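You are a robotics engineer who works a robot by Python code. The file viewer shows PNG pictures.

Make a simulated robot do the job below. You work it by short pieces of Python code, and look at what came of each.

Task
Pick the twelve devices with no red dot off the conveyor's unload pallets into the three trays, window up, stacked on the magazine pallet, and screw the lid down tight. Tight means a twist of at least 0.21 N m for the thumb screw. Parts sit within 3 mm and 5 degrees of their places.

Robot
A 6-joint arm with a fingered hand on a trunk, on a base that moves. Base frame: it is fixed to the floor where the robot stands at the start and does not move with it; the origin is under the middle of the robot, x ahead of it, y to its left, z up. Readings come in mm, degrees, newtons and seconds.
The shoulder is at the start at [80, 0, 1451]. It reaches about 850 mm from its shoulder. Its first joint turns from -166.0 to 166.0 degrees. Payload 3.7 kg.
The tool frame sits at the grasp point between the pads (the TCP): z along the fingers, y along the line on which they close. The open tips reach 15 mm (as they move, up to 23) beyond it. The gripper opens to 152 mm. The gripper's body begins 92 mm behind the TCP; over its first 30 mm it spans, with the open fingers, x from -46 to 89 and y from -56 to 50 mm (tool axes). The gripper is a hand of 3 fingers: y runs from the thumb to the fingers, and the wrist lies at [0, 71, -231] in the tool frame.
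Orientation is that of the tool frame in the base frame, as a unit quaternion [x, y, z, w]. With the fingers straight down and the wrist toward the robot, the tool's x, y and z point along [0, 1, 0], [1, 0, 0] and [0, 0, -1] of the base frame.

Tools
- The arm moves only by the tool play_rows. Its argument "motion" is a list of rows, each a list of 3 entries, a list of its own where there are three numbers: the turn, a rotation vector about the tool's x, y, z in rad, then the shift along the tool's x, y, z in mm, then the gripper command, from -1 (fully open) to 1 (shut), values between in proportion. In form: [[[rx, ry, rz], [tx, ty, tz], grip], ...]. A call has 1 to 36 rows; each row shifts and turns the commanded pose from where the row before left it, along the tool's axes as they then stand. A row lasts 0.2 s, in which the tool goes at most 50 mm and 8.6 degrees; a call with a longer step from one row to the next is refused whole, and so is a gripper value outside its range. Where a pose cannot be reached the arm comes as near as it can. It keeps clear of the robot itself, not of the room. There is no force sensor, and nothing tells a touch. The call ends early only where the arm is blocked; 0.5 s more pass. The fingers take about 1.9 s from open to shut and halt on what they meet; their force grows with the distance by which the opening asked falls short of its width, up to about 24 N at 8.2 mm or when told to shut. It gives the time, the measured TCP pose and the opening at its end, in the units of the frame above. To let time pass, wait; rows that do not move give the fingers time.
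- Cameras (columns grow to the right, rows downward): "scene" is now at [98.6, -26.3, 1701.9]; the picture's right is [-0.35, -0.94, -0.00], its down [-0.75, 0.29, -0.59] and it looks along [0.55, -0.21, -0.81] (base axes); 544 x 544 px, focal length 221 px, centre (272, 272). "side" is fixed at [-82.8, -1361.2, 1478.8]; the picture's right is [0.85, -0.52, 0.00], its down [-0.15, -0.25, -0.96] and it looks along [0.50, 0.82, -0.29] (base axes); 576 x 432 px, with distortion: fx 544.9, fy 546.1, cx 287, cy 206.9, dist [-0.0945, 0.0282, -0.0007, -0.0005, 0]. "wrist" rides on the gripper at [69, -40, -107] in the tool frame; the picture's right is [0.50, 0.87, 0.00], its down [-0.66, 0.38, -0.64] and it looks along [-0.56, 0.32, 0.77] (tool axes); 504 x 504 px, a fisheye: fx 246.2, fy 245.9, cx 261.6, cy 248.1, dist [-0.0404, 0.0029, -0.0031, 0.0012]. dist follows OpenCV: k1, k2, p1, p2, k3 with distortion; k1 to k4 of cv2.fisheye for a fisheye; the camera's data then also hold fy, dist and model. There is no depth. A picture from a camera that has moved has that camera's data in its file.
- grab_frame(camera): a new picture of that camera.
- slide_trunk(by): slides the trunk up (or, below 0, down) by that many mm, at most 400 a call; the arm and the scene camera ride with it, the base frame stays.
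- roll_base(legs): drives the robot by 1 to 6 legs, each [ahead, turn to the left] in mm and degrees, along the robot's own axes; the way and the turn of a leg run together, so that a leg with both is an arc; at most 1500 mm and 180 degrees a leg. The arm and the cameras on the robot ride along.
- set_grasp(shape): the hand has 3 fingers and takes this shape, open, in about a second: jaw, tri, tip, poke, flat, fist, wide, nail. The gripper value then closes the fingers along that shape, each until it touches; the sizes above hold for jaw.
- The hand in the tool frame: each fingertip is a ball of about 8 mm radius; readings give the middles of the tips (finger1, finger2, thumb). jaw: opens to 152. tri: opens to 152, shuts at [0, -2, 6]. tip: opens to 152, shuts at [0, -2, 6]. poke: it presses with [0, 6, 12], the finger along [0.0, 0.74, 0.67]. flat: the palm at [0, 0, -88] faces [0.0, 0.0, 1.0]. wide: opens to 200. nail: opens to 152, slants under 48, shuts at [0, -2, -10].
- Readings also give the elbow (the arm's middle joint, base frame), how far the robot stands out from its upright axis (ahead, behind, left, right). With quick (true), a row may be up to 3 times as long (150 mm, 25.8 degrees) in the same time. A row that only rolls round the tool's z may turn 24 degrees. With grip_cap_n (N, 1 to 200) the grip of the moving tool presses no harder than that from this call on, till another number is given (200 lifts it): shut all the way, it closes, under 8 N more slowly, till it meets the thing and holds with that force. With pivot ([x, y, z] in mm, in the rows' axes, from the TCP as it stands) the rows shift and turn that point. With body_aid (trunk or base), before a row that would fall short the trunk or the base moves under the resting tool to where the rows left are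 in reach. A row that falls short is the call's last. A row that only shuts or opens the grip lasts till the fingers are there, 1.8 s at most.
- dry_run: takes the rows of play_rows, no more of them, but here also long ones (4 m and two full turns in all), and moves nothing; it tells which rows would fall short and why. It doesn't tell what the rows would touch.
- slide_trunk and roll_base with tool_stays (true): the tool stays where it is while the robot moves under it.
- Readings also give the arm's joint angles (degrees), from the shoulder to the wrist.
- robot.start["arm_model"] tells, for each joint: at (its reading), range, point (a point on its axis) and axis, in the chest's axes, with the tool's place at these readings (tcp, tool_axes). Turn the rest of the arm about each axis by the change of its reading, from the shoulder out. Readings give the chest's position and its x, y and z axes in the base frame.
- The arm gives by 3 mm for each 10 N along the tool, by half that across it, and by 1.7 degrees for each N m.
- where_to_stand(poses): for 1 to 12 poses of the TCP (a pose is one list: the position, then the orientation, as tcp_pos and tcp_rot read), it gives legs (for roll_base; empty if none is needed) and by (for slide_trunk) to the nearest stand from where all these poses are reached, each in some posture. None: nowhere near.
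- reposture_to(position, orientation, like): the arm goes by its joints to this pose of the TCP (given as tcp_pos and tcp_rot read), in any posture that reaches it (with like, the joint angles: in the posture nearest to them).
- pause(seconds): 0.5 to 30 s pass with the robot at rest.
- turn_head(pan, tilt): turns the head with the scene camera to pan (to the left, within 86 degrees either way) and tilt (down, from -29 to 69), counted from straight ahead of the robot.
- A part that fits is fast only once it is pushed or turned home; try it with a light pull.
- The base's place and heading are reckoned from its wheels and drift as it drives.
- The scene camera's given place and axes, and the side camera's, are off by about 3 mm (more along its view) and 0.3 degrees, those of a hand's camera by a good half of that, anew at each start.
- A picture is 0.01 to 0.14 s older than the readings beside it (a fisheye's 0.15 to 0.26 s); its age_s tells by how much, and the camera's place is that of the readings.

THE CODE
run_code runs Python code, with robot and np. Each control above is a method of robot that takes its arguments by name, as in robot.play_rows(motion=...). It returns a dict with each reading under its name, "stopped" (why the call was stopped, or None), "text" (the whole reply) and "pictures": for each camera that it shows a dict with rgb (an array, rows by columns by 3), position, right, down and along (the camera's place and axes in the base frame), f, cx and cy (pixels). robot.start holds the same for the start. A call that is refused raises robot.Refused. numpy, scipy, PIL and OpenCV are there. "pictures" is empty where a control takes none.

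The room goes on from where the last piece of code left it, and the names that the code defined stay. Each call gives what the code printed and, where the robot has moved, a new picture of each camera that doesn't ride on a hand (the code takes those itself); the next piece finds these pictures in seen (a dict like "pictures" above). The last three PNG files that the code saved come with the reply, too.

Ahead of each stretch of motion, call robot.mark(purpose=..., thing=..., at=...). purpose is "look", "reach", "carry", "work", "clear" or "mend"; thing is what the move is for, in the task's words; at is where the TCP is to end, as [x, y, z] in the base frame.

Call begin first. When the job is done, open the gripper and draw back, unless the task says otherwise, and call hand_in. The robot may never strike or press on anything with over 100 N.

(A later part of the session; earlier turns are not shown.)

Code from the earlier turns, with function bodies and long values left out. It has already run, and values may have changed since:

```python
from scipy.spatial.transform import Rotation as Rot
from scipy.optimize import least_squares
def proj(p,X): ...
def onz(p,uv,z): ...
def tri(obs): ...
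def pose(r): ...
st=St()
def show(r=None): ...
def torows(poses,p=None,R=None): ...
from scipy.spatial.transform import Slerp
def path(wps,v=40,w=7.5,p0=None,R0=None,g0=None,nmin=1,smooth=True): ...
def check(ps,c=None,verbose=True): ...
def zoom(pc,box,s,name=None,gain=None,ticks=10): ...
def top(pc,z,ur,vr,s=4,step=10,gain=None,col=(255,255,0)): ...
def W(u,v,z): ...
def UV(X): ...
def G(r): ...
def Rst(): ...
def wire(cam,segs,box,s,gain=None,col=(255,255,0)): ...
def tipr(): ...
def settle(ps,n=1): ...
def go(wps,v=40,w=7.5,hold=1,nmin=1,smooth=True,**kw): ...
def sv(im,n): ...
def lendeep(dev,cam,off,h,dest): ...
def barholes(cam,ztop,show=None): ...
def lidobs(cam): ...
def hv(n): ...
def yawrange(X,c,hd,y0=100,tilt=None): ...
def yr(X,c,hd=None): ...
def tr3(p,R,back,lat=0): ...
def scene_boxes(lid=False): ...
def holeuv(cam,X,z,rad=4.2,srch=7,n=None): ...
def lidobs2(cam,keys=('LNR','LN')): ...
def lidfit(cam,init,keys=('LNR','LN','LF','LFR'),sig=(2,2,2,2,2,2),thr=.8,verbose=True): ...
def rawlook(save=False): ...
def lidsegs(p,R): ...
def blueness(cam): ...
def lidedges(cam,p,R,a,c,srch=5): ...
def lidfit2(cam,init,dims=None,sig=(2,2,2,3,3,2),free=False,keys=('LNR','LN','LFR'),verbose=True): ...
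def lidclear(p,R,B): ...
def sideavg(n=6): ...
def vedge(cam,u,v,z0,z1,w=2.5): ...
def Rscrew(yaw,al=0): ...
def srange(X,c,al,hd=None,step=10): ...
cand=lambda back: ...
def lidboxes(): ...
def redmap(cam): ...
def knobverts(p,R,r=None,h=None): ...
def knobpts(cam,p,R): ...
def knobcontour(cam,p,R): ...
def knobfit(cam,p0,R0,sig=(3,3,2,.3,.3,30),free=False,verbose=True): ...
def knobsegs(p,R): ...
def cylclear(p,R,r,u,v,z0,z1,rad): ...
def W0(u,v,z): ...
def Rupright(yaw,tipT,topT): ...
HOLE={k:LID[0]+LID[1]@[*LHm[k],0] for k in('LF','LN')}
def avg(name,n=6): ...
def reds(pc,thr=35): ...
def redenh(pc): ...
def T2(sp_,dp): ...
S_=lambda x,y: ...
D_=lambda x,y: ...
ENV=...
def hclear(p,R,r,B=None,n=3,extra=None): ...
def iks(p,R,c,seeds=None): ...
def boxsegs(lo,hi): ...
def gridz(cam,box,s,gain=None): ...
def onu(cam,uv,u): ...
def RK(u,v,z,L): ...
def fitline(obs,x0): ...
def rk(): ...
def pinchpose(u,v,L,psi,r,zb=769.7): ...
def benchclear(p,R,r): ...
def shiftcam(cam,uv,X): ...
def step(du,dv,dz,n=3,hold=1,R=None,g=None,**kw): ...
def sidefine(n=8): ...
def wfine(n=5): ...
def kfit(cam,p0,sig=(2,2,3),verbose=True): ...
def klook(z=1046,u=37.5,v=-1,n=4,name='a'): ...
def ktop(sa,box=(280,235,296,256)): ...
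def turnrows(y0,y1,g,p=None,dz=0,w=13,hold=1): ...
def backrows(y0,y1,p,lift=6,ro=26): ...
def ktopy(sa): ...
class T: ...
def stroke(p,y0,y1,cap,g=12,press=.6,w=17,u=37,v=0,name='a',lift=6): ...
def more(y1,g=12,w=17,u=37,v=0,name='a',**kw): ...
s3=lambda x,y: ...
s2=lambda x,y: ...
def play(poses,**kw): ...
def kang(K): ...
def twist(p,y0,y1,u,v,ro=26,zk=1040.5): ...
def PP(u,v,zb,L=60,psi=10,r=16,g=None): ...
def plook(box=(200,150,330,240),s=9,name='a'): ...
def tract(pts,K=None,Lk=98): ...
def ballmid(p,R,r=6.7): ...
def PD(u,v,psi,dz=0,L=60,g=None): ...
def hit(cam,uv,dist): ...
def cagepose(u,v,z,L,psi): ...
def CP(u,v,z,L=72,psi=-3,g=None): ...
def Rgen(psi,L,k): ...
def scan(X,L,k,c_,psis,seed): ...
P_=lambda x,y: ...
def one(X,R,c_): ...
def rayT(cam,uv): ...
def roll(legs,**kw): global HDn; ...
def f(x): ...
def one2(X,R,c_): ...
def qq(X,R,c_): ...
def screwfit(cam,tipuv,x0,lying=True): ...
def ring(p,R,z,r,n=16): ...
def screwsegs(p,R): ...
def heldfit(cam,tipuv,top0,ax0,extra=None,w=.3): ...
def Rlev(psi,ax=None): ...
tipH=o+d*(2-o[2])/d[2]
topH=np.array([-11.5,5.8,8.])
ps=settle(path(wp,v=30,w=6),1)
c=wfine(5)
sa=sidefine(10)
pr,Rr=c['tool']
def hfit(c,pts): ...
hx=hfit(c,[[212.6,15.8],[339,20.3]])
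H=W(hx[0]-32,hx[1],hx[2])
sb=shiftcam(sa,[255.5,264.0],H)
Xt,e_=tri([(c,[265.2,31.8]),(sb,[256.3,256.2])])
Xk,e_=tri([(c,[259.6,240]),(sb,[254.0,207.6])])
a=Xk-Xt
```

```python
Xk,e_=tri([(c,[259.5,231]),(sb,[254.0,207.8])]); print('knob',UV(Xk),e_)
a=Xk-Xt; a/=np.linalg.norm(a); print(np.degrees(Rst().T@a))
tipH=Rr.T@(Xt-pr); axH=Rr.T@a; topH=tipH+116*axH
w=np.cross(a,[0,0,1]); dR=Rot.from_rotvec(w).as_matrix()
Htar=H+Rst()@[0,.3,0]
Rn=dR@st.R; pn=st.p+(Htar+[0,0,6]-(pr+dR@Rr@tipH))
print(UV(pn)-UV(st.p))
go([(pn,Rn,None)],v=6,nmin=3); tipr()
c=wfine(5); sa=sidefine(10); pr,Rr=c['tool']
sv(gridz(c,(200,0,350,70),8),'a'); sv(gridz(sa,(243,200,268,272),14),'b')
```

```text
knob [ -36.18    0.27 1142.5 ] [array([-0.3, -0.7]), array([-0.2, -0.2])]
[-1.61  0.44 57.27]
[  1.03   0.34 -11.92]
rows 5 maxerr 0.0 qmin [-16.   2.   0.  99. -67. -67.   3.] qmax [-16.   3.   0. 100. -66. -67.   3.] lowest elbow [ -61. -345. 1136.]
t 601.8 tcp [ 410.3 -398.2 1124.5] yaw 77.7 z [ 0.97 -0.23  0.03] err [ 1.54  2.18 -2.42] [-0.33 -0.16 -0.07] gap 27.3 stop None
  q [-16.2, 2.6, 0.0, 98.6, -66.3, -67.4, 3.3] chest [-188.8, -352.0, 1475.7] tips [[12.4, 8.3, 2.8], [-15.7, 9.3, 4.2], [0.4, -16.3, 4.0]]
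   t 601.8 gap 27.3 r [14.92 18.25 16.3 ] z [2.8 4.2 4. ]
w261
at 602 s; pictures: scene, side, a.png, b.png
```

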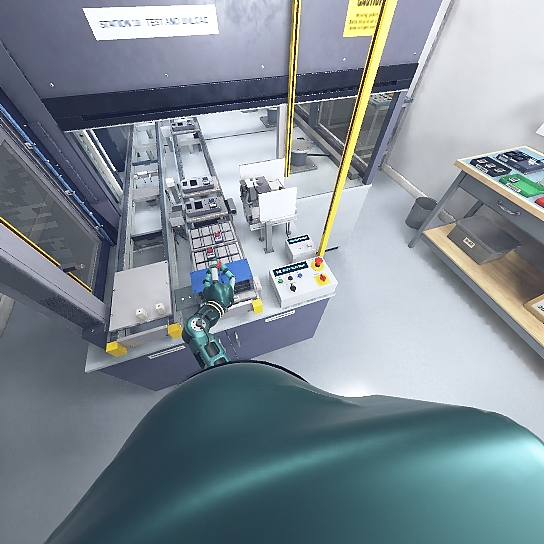

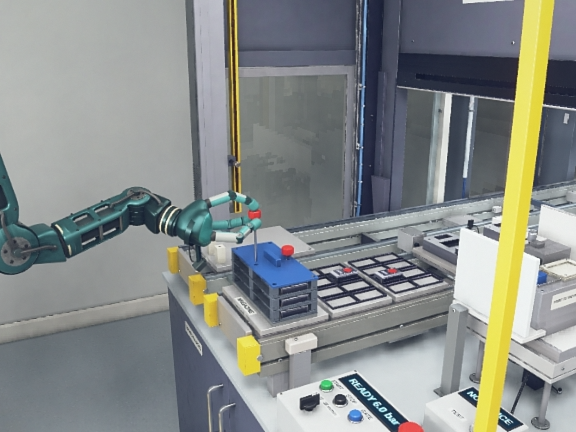

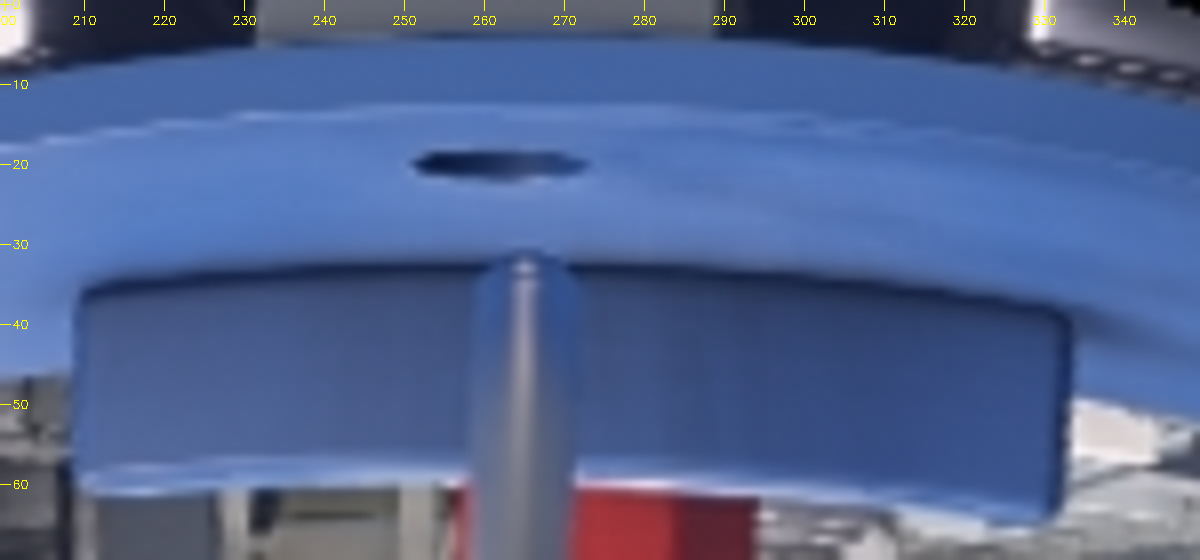

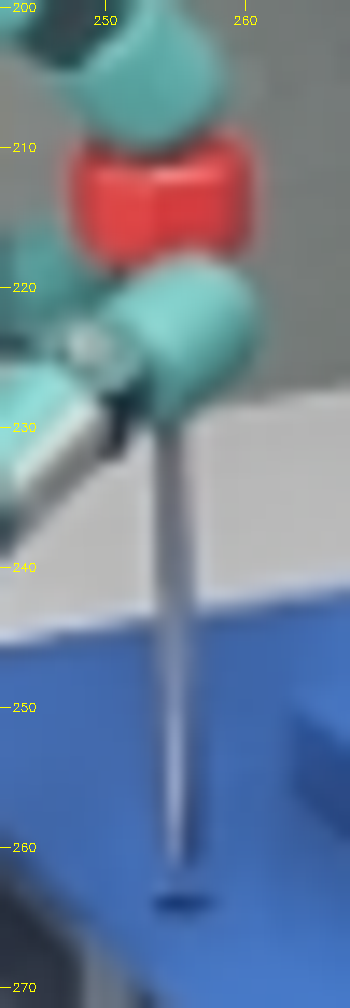

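```python
hx=hfit(c,[[209.3,36],[333.3,38.8]]); H=onz(c,[262,19.9],hx[2])[0]; print('hole',UV(H))
H=onu(c,[262,19.9],hx[0]-32.5); print(H); H=W(*H)
sb=shiftcam(sa,[255.5,264.0],H)
Xt,e_=tri([(c,[265.3,31.3]),(sb,[255.3,261.8])]); print('tip',UV(Xt),e_, Rr.T@(Xt-pr))
Xk,e_=tri([(c,[259.5,231]),(sb,[254.1,213.7])]); print('knob',UV(Xk),e_)
d=H-Xt; d[2]=0; print(Rst().T@d)
assert np.linalg.norm(d)<2.5
p=st.p+d
play([(p,st.R,st.g),(p-[0,0,2],st.R,st.g),(p-[0,0,5],st.R,st.g),(p-[0,0,9],st.R,st.g),(p-[0,0,12],st.R,st.g)]); show(); tipr()
c=wfine(5); sa=sidefine(10); pr,Rr=c['tool']
sv(gridz(c,(220,10,310,90),10),'a'); sv(gridz(sa,(243,200,268,272),14),'b')
```

```text
handle foot [  -1.45   -0.99 1015.1 ] [-0.01 -0.07 -0.01  0.07]
hole [ -38.45   -0.16 1015.1 ]
[ -33.95   -0.82 1014.  ]
tip [ -33.7     0.48 1019.47] [array([-0.6, -1.4]), array([ 0. , -0.4])] [ 91.97 -51.22   7.48]
knob [ -34.92    0.67 1129.17] [array([-0.6, -1.6]), array([-0.3, -0.4])]
[-0.24 -1.29  0.  ]
t 603.3 tcp [ 408.6 -399.2 1111.9] yaw 77.8 z [ 0.97 -0.23  0.03] err [ 0.2   2.44 -3.02] [-0.26 -0.18  0.01] gap 27.3 stop None
  q [-16.0, 2.4, 0.0, 96.3, -67.3, -66.2, 5.8] chest [-188.8, -352.0, 1475.7] tips [[12.4, 8.3, 2.8], [-15.7, 9.3, 4.2], [0.4, -16.3, 4.0]]
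   t 603.3 gap 27.3 r [14.92 18.25 16.3 ] z [2.8 4.2 4. ]
w262
at 603 s; pictures: scene, side, a.png, b.png
```

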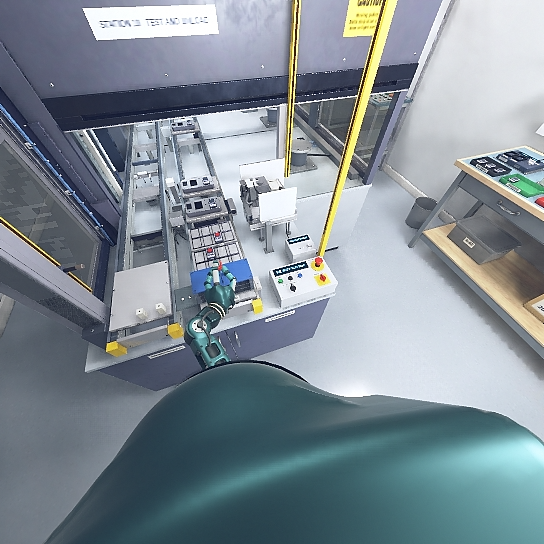

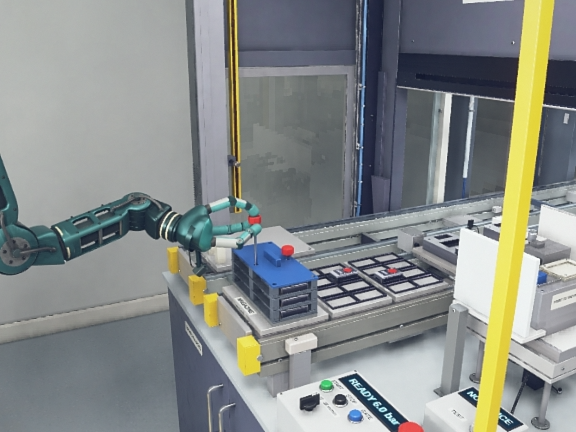

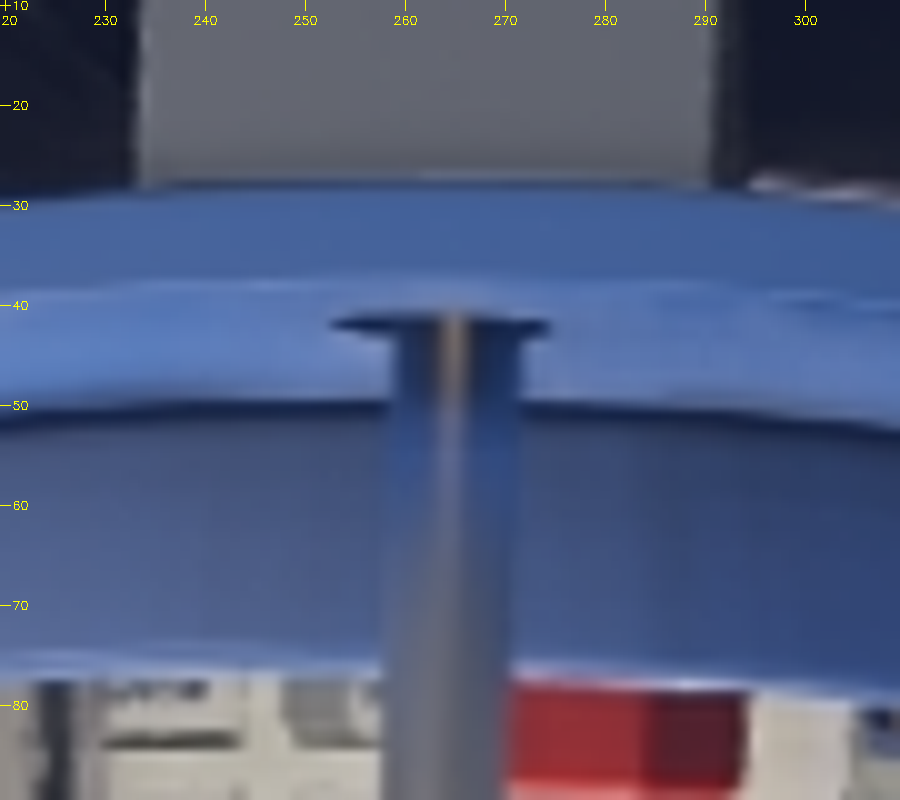

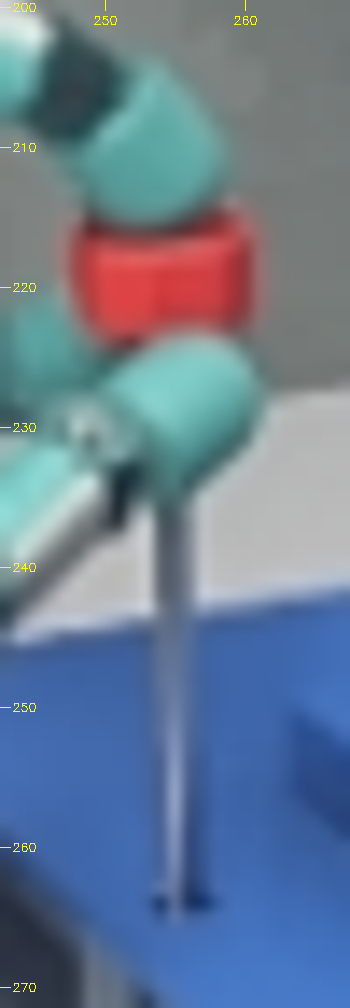

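```python
E2={k:(np.array(v[0])+[3,0,3],np.array(v[1])+[3,0,3]) for k,v in ENV.items()}
E2['stack']=(np.array([-53,-118,919]),np.array([56,118,1014.5]))
for dz in (40,50,55,60,65,70,76):
    print(dz,hclear(pr-[0,0,dz],Rr,17,B=E2,n=2),hclear(pr-[0,0,dz],Rr,26,B=E2,n=2))
p=st.p+Rst()@[0,-.4,0]
go([(p-[0,0,32],None,None)],v=6,hold=0); tipr()
c=wfine(4); sa=sidefine(8); pr,Rr=c['tool']
sv(zoom(c,(160,20,360,290),4),'a'); sv(zoom(sa,(180,200,300,310),8),'b')
```

```text
40 [(23.6, 'stack', 0, 1.5), (32.0, 'handle', 0, 0.0)] [(20.9, 'stack', 0, 1.4), (28.1, 'handle', 0, 0.0)]
50 [(14.3, 'stack', 0, 1.4), (26.0, 'handle', 0, 0.0)] [(11.5, 'stack', 0, 1.2), (22.7, 'handle', 0, 0.0)]
55 [(9.7, 'stack', 0, 1.4), (23.7, 'handle', 0, 0.0)] [(6.6, 'stack', 0, 1.2), (20.9, 'handle', 0, 0.0)]
60 [(5.0, 'stack', 0, 1.2), (22.0, 'handle', 0, 0.0)] [(1.9, 'stack', 0, 1.2), (19.8, 'handle', 0, 0.0)]
65 [(0.4, 'stack', 0, 1.2), (21.0, 'handle', 0, 0.0)] [(-2.8, 'stack', 0, 1.1), (19.6, 'handle', 0, 0.0)]
70 [(-4.2, 'stack', 0, 1.1), (20.8, 'handle', 0, 0.0)] [(-7.7, 'stack', 0, 1.1), (19.6, 'handle', 0, 0.0)]
76 [(-9.7, 'stack', 0, 1.1), (20.8, 'handle', 0, 0.0)] [(-11.0, 'stack', 0, 1.0), (19.6, 'handle', 0, 0.0)]
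rows 7 maxerr 0.0 qmin [-16.   2.   0.  90. -70. -66.   6.] qmax [-16.   3.   0.  96. -67. -64.  12.] lowest elbow [ -61. -346. 1136.]
t 605.2 tcp [ 408.5 -397.4 1080. ] yaw 77.7 z [ 0.97 -0.23  0.02] err [ 0.13  4.64 -2.92] [-0.24 -0.03  0.05] gap 26.4 stop None
  q [-16.1, 2.6, 0.0, 89.2, -70.3, -63.8, 12.9] chest [-188.9, -352.0, 1475.7] tips [[13.0, 7.0, 2.4], [-13.0, 8.3, 2.3], [0.2, -16.2, 4.7]]
   t 605.2 gap 26.4 r [14.76 15.42 16.2 ] z [2.4 2.3 4.7]
w263
at 605 s; pictures: scene, side, a.png, b.png
```

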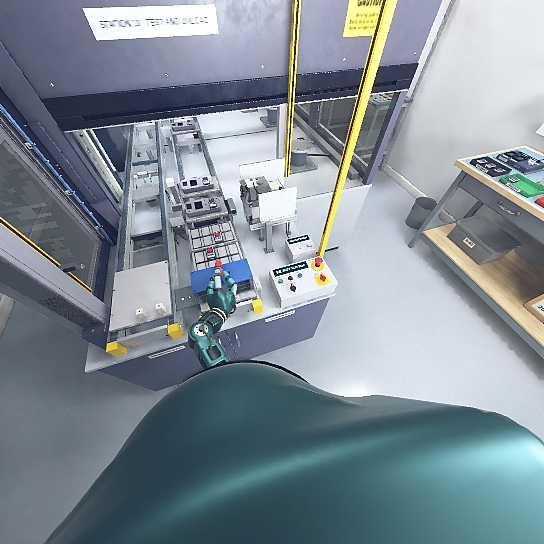

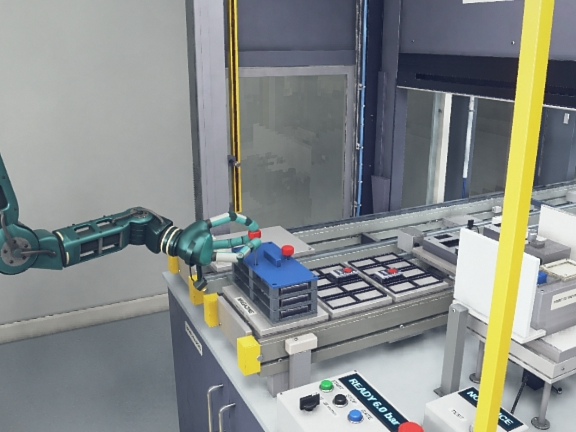

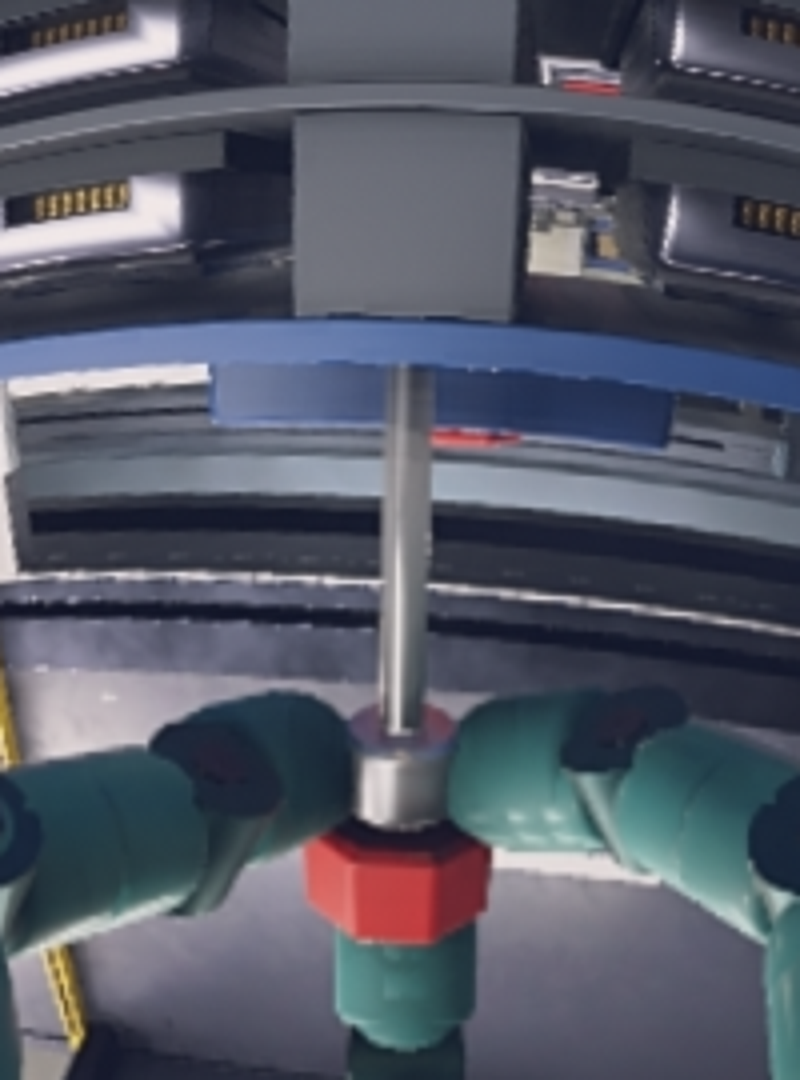

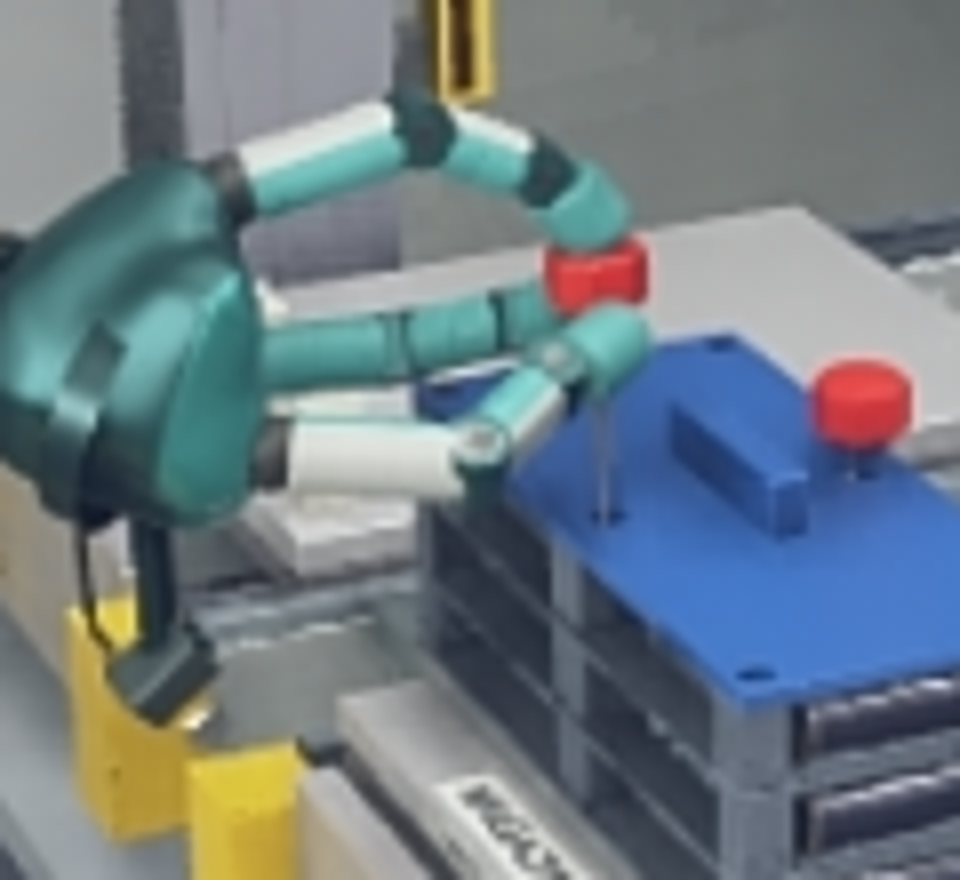

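```python
p=st.p+Rst()@[0,-1.6,0]
go([(p-[0,0,22],None,None)],v=6,hold=0); tipr()
pr,Rr=pose(st.r); print(hclear(pr,Rr,31,B=E2,n=3))
c=wfine(3); sv(zoom(c,(160,20,360,290),3),'c')
assert abs(pr[2]-st.p[2]+3)<2
robot.mark(purpose='clear',thing='thumb screw in the near hole',at=st.p.tolist())
play([(st.p,st.R,G(20)),(st.p,st.R,G(26)),(st.p,st.R,G(31))]); show(); tipr()
c=wfine(4); sa=sidefine(8); pr,Rr=c['tool']
sv(zoom(c,(160,20,360,290),4),'a'); sv(zoom(sa,(180,200,300,310),8),'b')
```

```text
rows 5 maxerr 0.0 qmin [-16.   3.   0.  84. -72. -63.  13.] qmax [-15.   3.   0.  89. -70. -62.  17.] lowest elbow [ -60. -345. 1136.]
t 606.7 tcp [ 409.  -400.7 1057.8] yaw 77.7 z [ 0.97 -0.23  0.02] err [ 0.78  2.93 -3.12] [-0.08 -0.05  0.05] gap 26.1 stop None
  q [-15.6, 3.1, 0.0, 83.6, -72.7, -61.7, 18.2] chest [-189.0, -351.6, 1475.7] tips [[13.0, 7.0, 2.4], [-13.0, 8.3, 2.3], [0.2, -16.2, 4.7]]
   t 606.7 gap 26.1 r [14.76 15.42 16.2 ] z [2.4 2.3 4.7]
[(5.7, 'stack', 0, 1.2), (19.4, 'handle', 0, 0.0), (47.5, 'stopR', 3, 0.0)]
w264
t 608.7 tcp [ 409.1 -401.2 1057.9] yaw 77.8 z [ 0.97 -0.23  0.03] err [ 0.88  2.43 -3.02] [-0.27 -0.1   0.04] gap 45.5 stop None
  q [-15.6, 3.1, 0.0, 83.6, -72.7, -61.7, 18.2] chest [-188.9, -352.0, 1475.7] tips [[26.1, 15.0, 5.7], [-26.7, 15.6, 6.1], [-0.3, -31.1, 5.9]]
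   t 608.7 gap 45.5 r [30.1  30.92 31.1 ] z [5.7 6.1 5.9]
w265
at 609 s; pictures: scene, side, c.png, a.png, b.png
```

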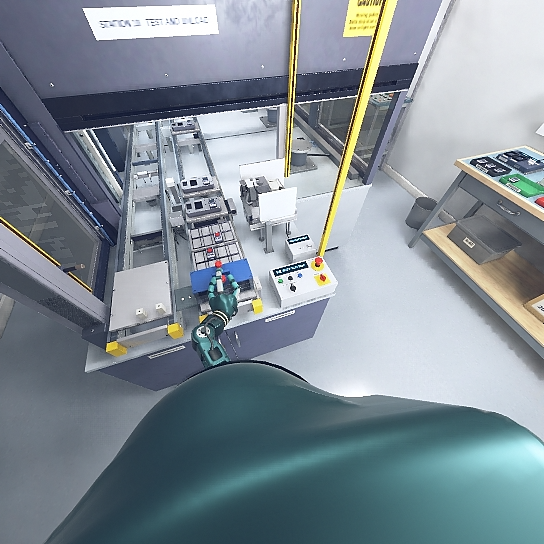

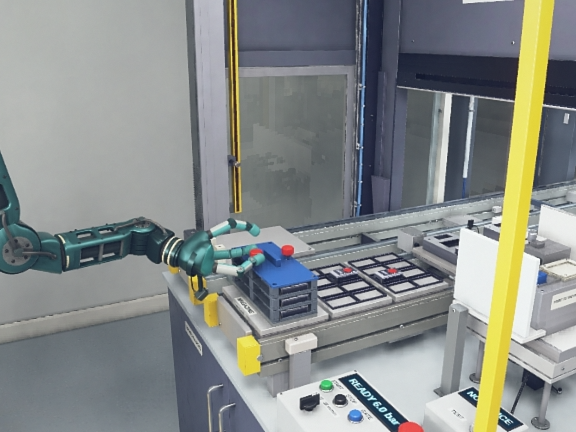

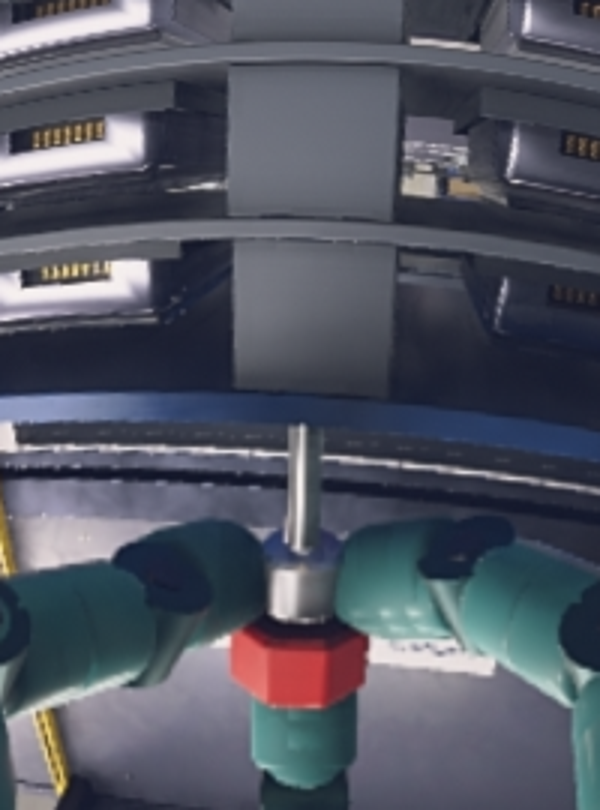

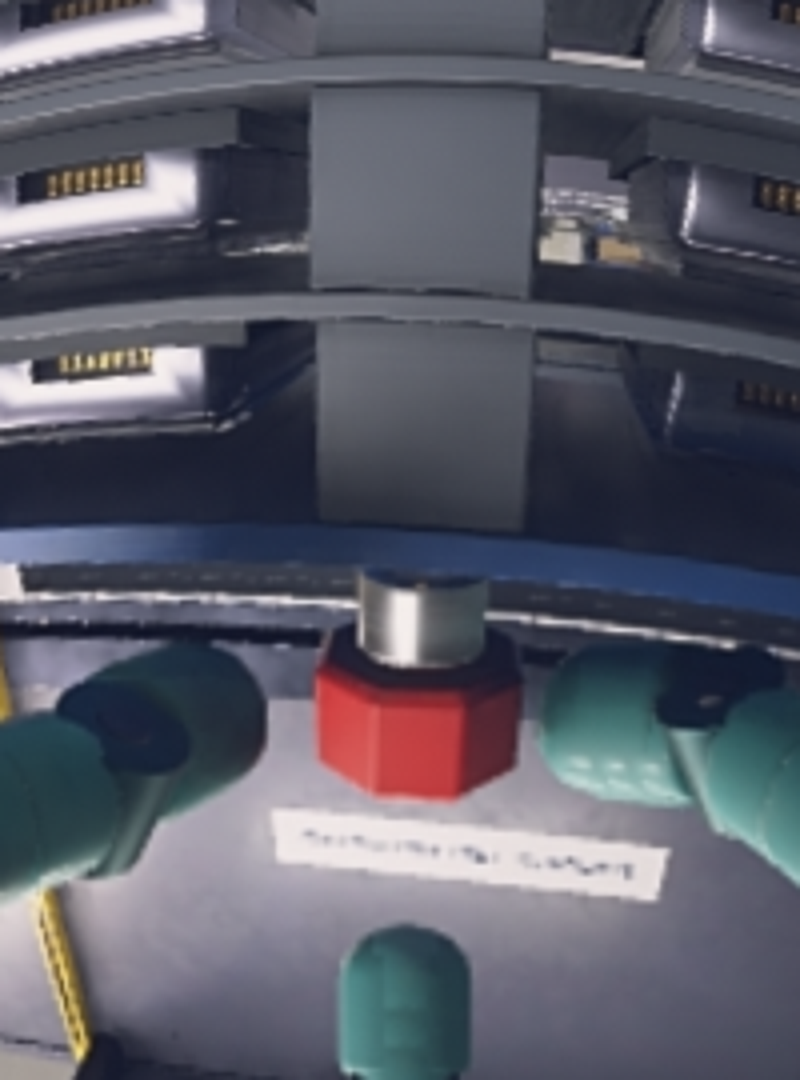

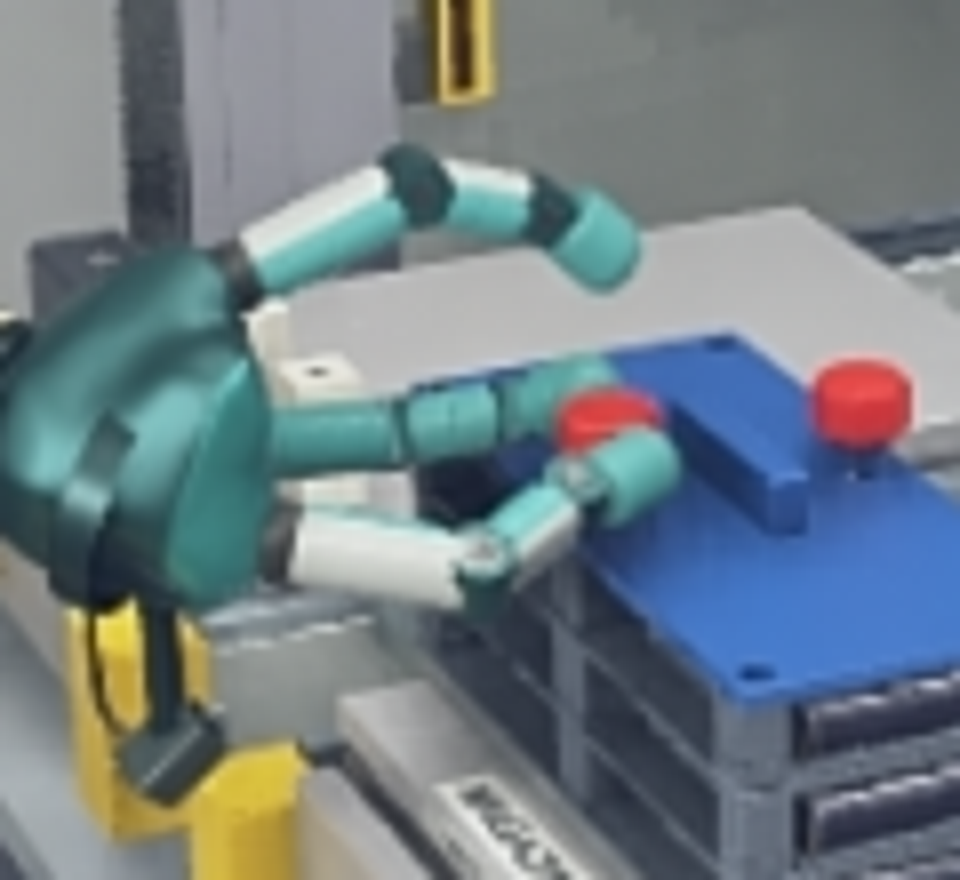

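```python
def kfit2(cam,p0):
    import types
    return kfit(cam,p0,sig=(3,3,3))
K=kfit2(c,W(-35,0,1048)); sv(wire(c,knobsegs(*K),np.array([215,150,315,240]),7),'a')
ENV['knobN']=([-49,-14,1011],[-21,14,1049])
kp=UV(K[0]); 
pT=W(kp[0],kp[1],1072)-[1,0,-3]
R0_=st.R; R1_=Rscrew(171); sl=Slerp([0,1],Rot.from_matrix([R0_,R1_])); print(np.degrees(Rot.from_matrix(R0_.T@R1_).magnitude()))
wp=[(st.p+[0,0,32],sl(.03).as_matrix(),G(31)),(W(kp[0]-2,kp[1],1112),sl(.45).as_matrix(),G(30)),(pT,R1_,G(27))]
ps=settle(path(wp,v=16,w=7.5),0); e,Q,EL=check(ps)
for (p,R,g),q,el in zip(ps,Q,EL): print(UV(p).round(),q.round(),UV(el).round(),hclear(p+[1,2,-3],R,46-38*g,n=2))
```

```text
knob [ -34.13   -0.49 1047.76] angle 16.9 in hand 24.0 hand 82.9 rms 0.42
137.62821199904607
rows 21 maxerr 0.0 qmin [ -15.   -1.    0.   86.  -71.  -80. -171.] qmax [  6.  33.   0. 112.  -5. -49.  14.] lowest elbow [ -77. -354. 1134.]
[ -45.   -3. 1069.] [-15.   3.   0.  87. -71. -62.  14.] [-517.   13. 1136.] [(2.4, 'knobN', 0, 0.0), (16.4, 'stack', 0, 1.4)]
[ -45.   -3. 1084.] [-14.   2.   0.  91. -69. -62.   8.] [-520.   11. 1136.] [(8.7, 'knobN', 0, 0.0), (30.9, 'stack', 0, 1.4)]
[ -45.   -3. 1094.] [-13.   1.   0.  95. -67. -61.   1.] [-525.    9. 1135.] [(15.5, 'knobN', 0, 0.1), (39.9, 'handle', 0, 0.0)]
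[ -45.   -2. 1099.] [-10.  -0.   0.  99. -63. -56. -11.] [-531.    6. 1134.] [(16.3, 'knobN', 0, 0.5), (43.3, 'handle', 0, 0.0)]
[ -43.   -2. 1103.] [ -7.  -1.   0. 103. -57. -53. -24.] [-533.    3. 1134.] [(16.6, 'knobN', 0, 0.5), (46.0, 'handle', 0, 0.0)]
[ -42.   -2. 1106.] [ -5.  -0.   0. 106. -51. -50. -38.] [-531.    2. 1134.] [(17.1, 'knobN', 0, 0.5), (48.3, 'handle', 0, 0.0)]
[ -40.   -1. 1108.] [ -2.   1.   0. 108. -43. -49. -53.] [-526.    1. 1135.] [(17.8, 'knobN', 0, 0.5), (50.3, 'handle', 0, 0.0)]
[ -38.   -1. 1110.] [  0.   2.   0. 110. -35. -49. -67.] [-517.   -1. 1136.] [(18.7, 'knobN', 0, 0.4), (52.0, 'handle', 0, 0.0)]
[ -37.   -1. 1111.] [  2.   4.   0. 111. -28. -51. -81.] [-506.   -2. 1138.] [(19.8, 'knobN', 0, 0.2), (53.6, 'handle', 0, 0.0)]
[ -36.   -1. 1112.] [  4.   6.   0. 112. -21. -54. -93.] [-492.   -5. 1140.] [(20.6, 'knobN', 0, 0.0), (55.2, 'handle', 0, 0.0)]
[ -36.   -0. 1112.] [   5.    9.    0.  112.  -16.  -57. -105.] [-478.   -7. 1144.] [(21.0, 'knobN', 0, 0.0), (56.9, 'handle', 0, 0.0)]
[ -36.   -0. 1111.] [   6.   12.    0.  111.  -12.  -60. -115.] [-462.   -9. 1148.] [(21.1, 'knobN', 0, 0.0), (58.1, 'handle', 0, 0.0)]
[ -36.   -0. 1109.] [   6.   14.    0.  110.   -9.  -64. -123.] [-446.  -11. 1154.] [(20.9, 'knobN', 0, 0.0), (58.0, 'stack', 0, 0.0)]
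[ -36.   -0. 1107.] [   6.   17.    0.  108.   -7.  -67. -131.] [-430.  -12. 1160.] [(20.4, 'knobN', 0, 0.0), (57.0, 'knobF', 2, 0.0)]
[ -35.   -0. 1103.] [   6.   20.    0.  106.   -5.  -71. -139.] [-415.  -13. 1167.] [(19.3, 'knobN', 0, 0.0), (53.2, 'knobF', 2, 0.0)]
[ -35.   -0. 1099.] [   5.   23.    0.  103.   -5.  -73. -146.] [-400.  -12. 1175.] [(17.8, 'knobN', 0, 0.0), (48.6, 'knobF', 2, 0.0)]
[ -35.   -0. 1095.] [   4.   25.    0.  100.   -5.  -76. -152.] [-386.  -10. 1183.] [(15.7, 'knobN', 0, 0.0), (43.4, 'knobF', 2, 0.0)]
[ -35.   -0. 1089.] [   3.   28.    0.   96.   -5.  -78. -158.] [-374.   -7. 1191.] [(13.0, 'knobN', 0, 0.0), (37.7, 'knobF', 2, 0.0)]
[ -35.   -1. 1083.] [   2.   30.    0.   92.   -6.  -79. -164.] [-362.   -2. 1199.] [(10.1, 'knobN', 0, 0.0), (31.7, 'knobF', 2, 0.0)]
[ -35.   -1. 1078.] [   1.   32.    0.   88.   -6.  -80. -169.] [-354.    2. 1205.] [(7.7, 'knobN', 0, 0.0), (26.4, 'handle', 2, 0.0)]
[ -35.   -1. 1075.] [   0.   33.    0.   86.   -7.  -80. -171.] [-350.    4. 1208.] [(6.4, 'knobN', 0, 0.0), (22.9, 'handle', 2, 0.0)]
at 609 s; pictures: a.png
```

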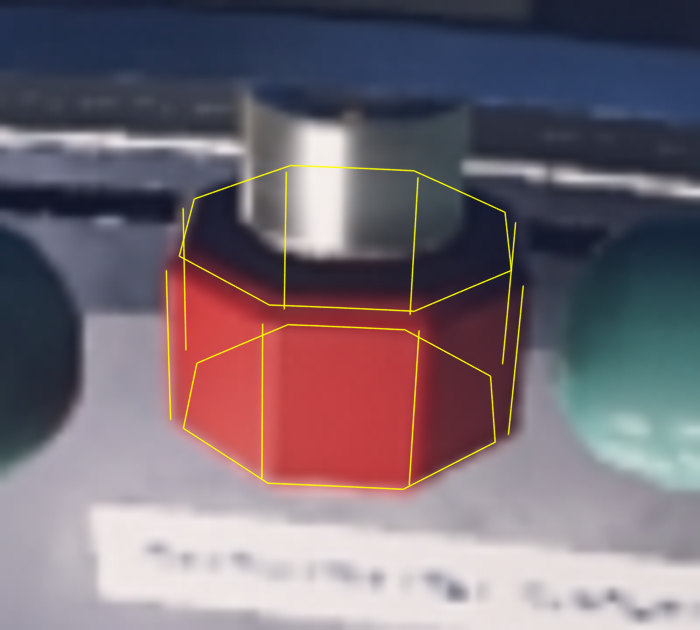

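```python
R1_=Rscrew(168); sl=Slerp([0,1],Rot.from_matrix([R0_,R1_])); pT=W(-36,-.5,1064)-[1,0,-3]
wp=[(st.p+[0,-1,30],sl(.03).as_matrix(),G(32)),(W(-38,-1,1104),sl(.45).as_matrix(),G(31)),(pT,R1_,G(28))]
ps=settle(path(wp,v=16,w=7.5),1); e,Q,EL=check(ps); print([hclear(p+[1,2,-3],R,46-38*g,n=1)[0][0] for p,R,g in ps])
dr=robot.dry_run(motion=torows(ps))['text']; print(dr); assert 'would fall short' not in dr
robot.mark(purpose='reach',thing='knob of the near thumb screw',at=W(-36,0,1046).tolist())
play(ps); show()
c,K=klook(1046,-36,0,name=None); sv(zoom(c,(0,0,504,504),2),'a'); sv(np.hstack([zoom(c,(195,130,325,270),5),wire(c,knobsegs(*K),np.array([195,130,325,270]),5)]),'b')
sa=sidefine(8); sv(zoom(sa,(220,200,320,300),9),'c')
```

```text
rows 22 maxerr 0.0 qmin [ -15.   -1.    0.   86.  -71.  -79. -167.] qmax [  6.  32.   0. 111.  -7. -49.  14.] lowest elbow [ -77. -354. 1134.]
[2.3, 8.0, 13.1, 12.9, 12.2, 11.7, 11.5, 11.6, 11.9, 12.3, 12.9, 13.3, 13.3, 12.9, 12.1, 10.8, 8.9, 6.7, 4.4, 2.8, 2.1, 2.1]
every row is in reach
fingertips at the last pose, as now bent (base frame): [[396.0, -419.0, 1058.0], [412.0, -369.0, 1058.0], [448.0, -408.0, 1058.0]]
t 613.4 tcp [ 418.6 -398.9 1063.9] yaw 163.0 z [ 0. -0. -1.] err [ 1.91  3.45 -3.1 ] [-0.25 -0.04  0.14] gap 40.8 stop None
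  q [-0.5, 31.9, 0.0, 85.8, -9.5, -78.6, -167.3] chest [-189.0, -351.9, 1475.7] tips [[24.5, 14.5, 5.6], [-23.7, 14.6, 6.0], [-0.3, -28.0, 5.4]]
w266
knob [ -37.3    -0.89 1043.96] angle 14.9 in hand 26.7 hand 168.1 rms 0.41
knob-tcp [ -1.89  -3.91 -19.94] tcp [ -35.41    3.02 1063.9 ]
at 613 s; pictures: scene, side, a.png, b.png, c.png
```

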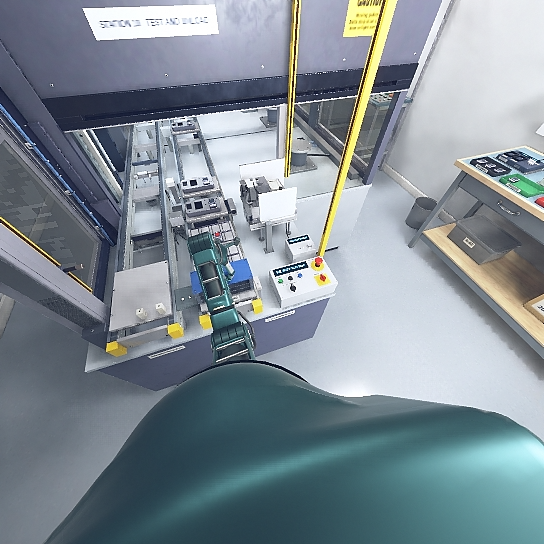

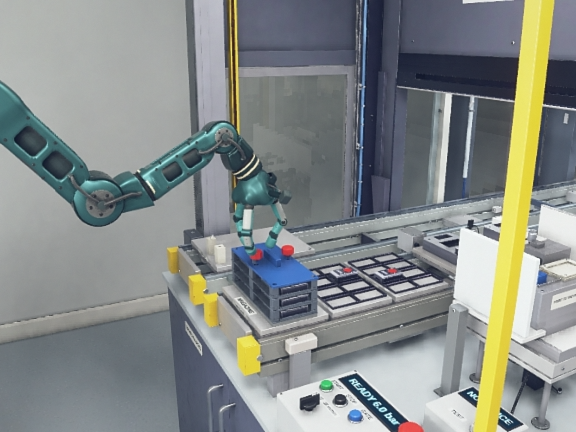

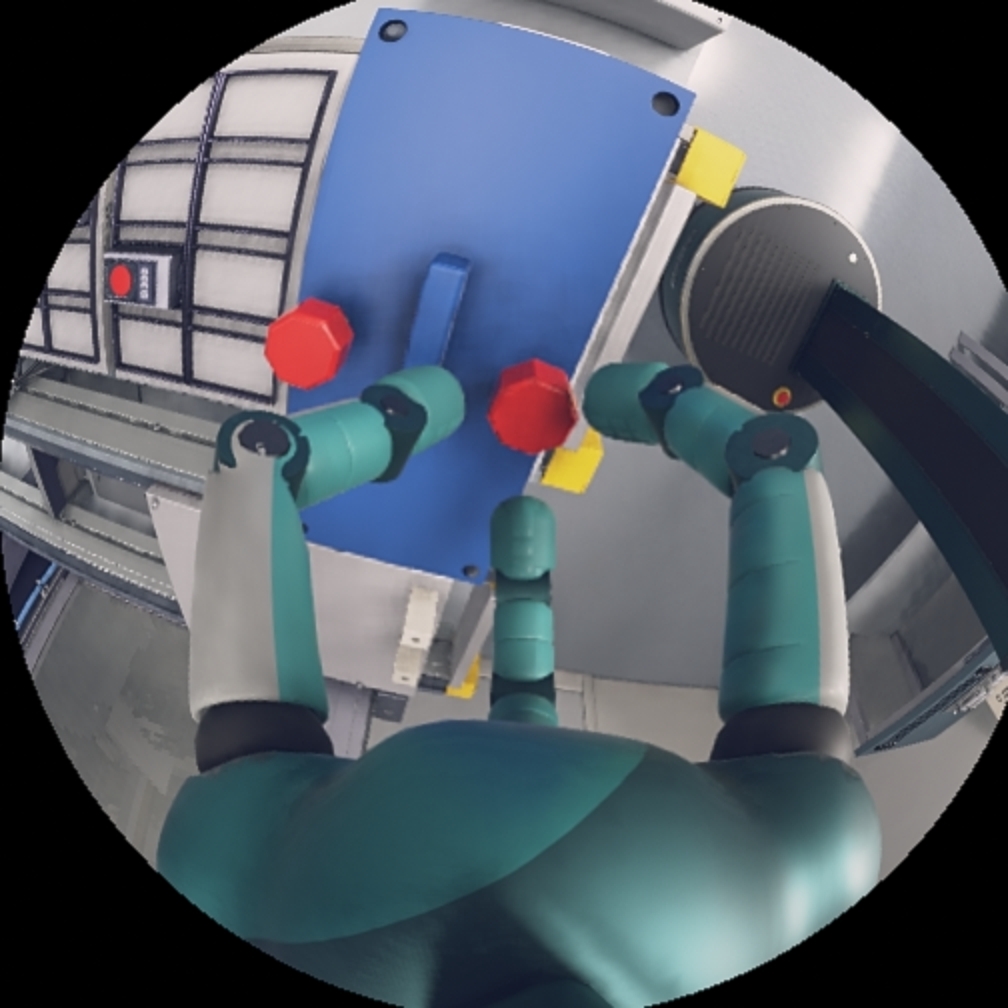

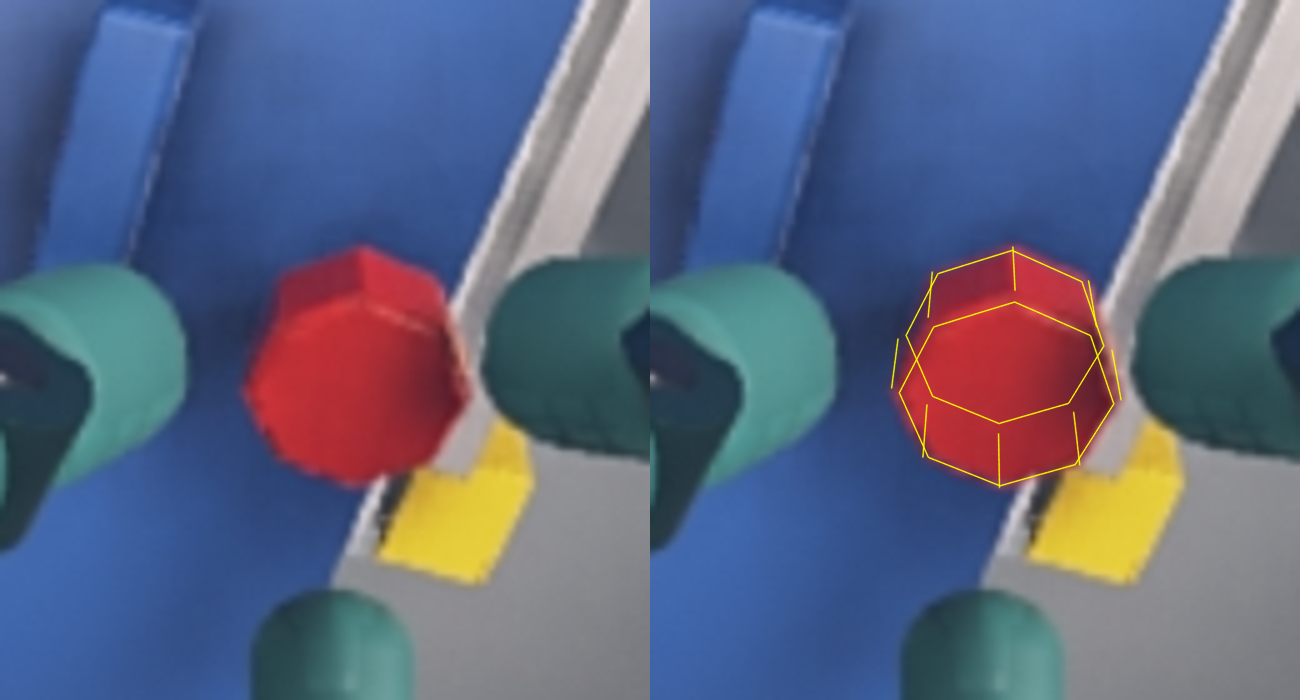

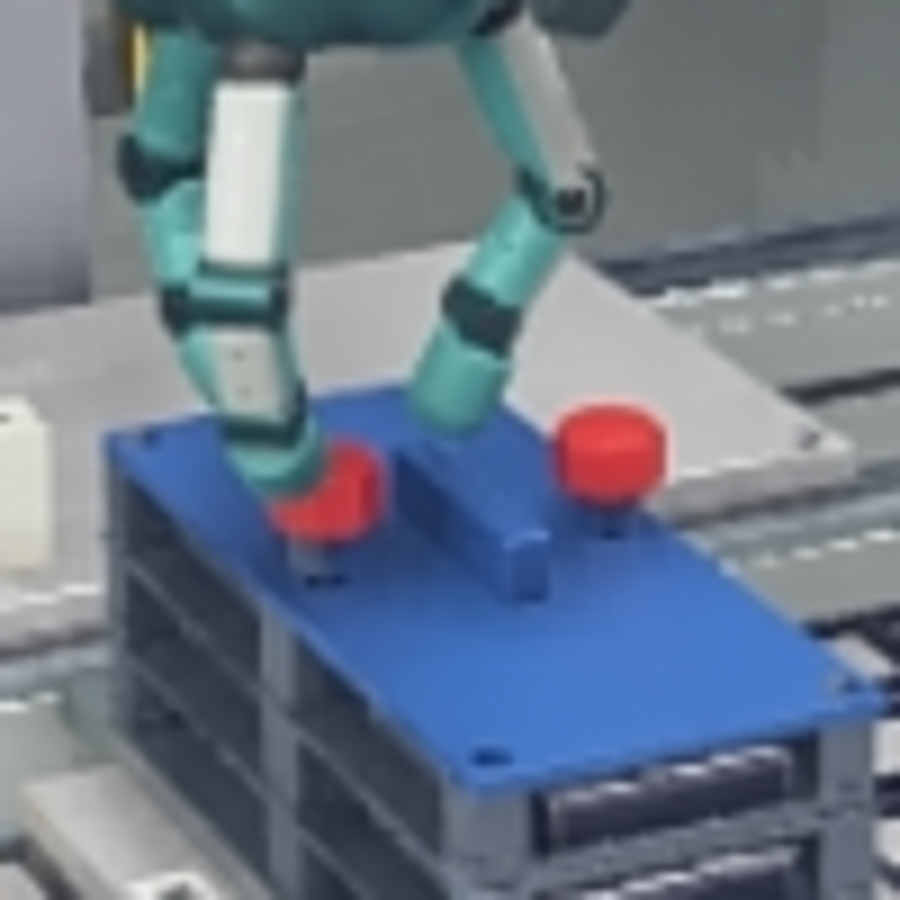

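```python
KF=kfit(c,W(38,-1,1040)); 
sv(top(c,1029,(-60,60),(-50,50),8),'a'); sv(gridz(c,(190,115,250,200),12),'b')
for y in (168,160,150,140,100,90,80,72):
    print(y,[(z,[hclear(W(-37.3,-.9,z),Rscrew(y),r,B={'handle':ENV['handle']},n=1)[0][0] for r in (21,23.5,26)]) for z in (1046,1044,1042)])
```

```text
knob [  38.12   -1.99 1041.23] angle 14.0 in hand 25.9 hand 168.1 rms 0.35
168 [(1046, [0.5, -1.2, -2.4]), (1044, [-0.7, -2.6, -4.2]), (1042, [-1.6, -3.8, -5.8])]
160 [(1046, [1.2, -0.5, -1.9]), (1044, [0.1, -1.9, -3.6]), (1042, [-0.8, -2.9, -5.0])]
150 [(1046, [2.6, 0.9, -0.7]), (1044, [1.6, -0.3, -2.1]), (1042, [0.9, -1.2, -3.2])]
140 [(1046, [4.6, 3.0, 1.4]), (1044, [3.8, 2.0, 0.3]), (1042, [3.1, 1.3, -0.5])]
100 [(1046, [4.6, 3.0, 1.4]), (1044, [3.4, 1.9, 0.3]), (1042, [2.3, 0.8, -0.8])]
90 [(1046, [2.6, 0.9, -0.7]), (1044, [1.3, -0.3, -2.1]), (1042, [0.2, -1.5, -3.2])]
80 [(1046, [1.2, -0.5, -1.9]), (1044, [-0.0, -1.9, -3.6]), (1042, [-1.4, -3.0, -5.0])]
72 [(1046, [0.5, -1.2, -2.4]), (1044, [-0.7, -2.6, -4.2]), (1042, [-2.1, -3.8, -5.8])]
at 613 s; pictures: a.png, b.png
```

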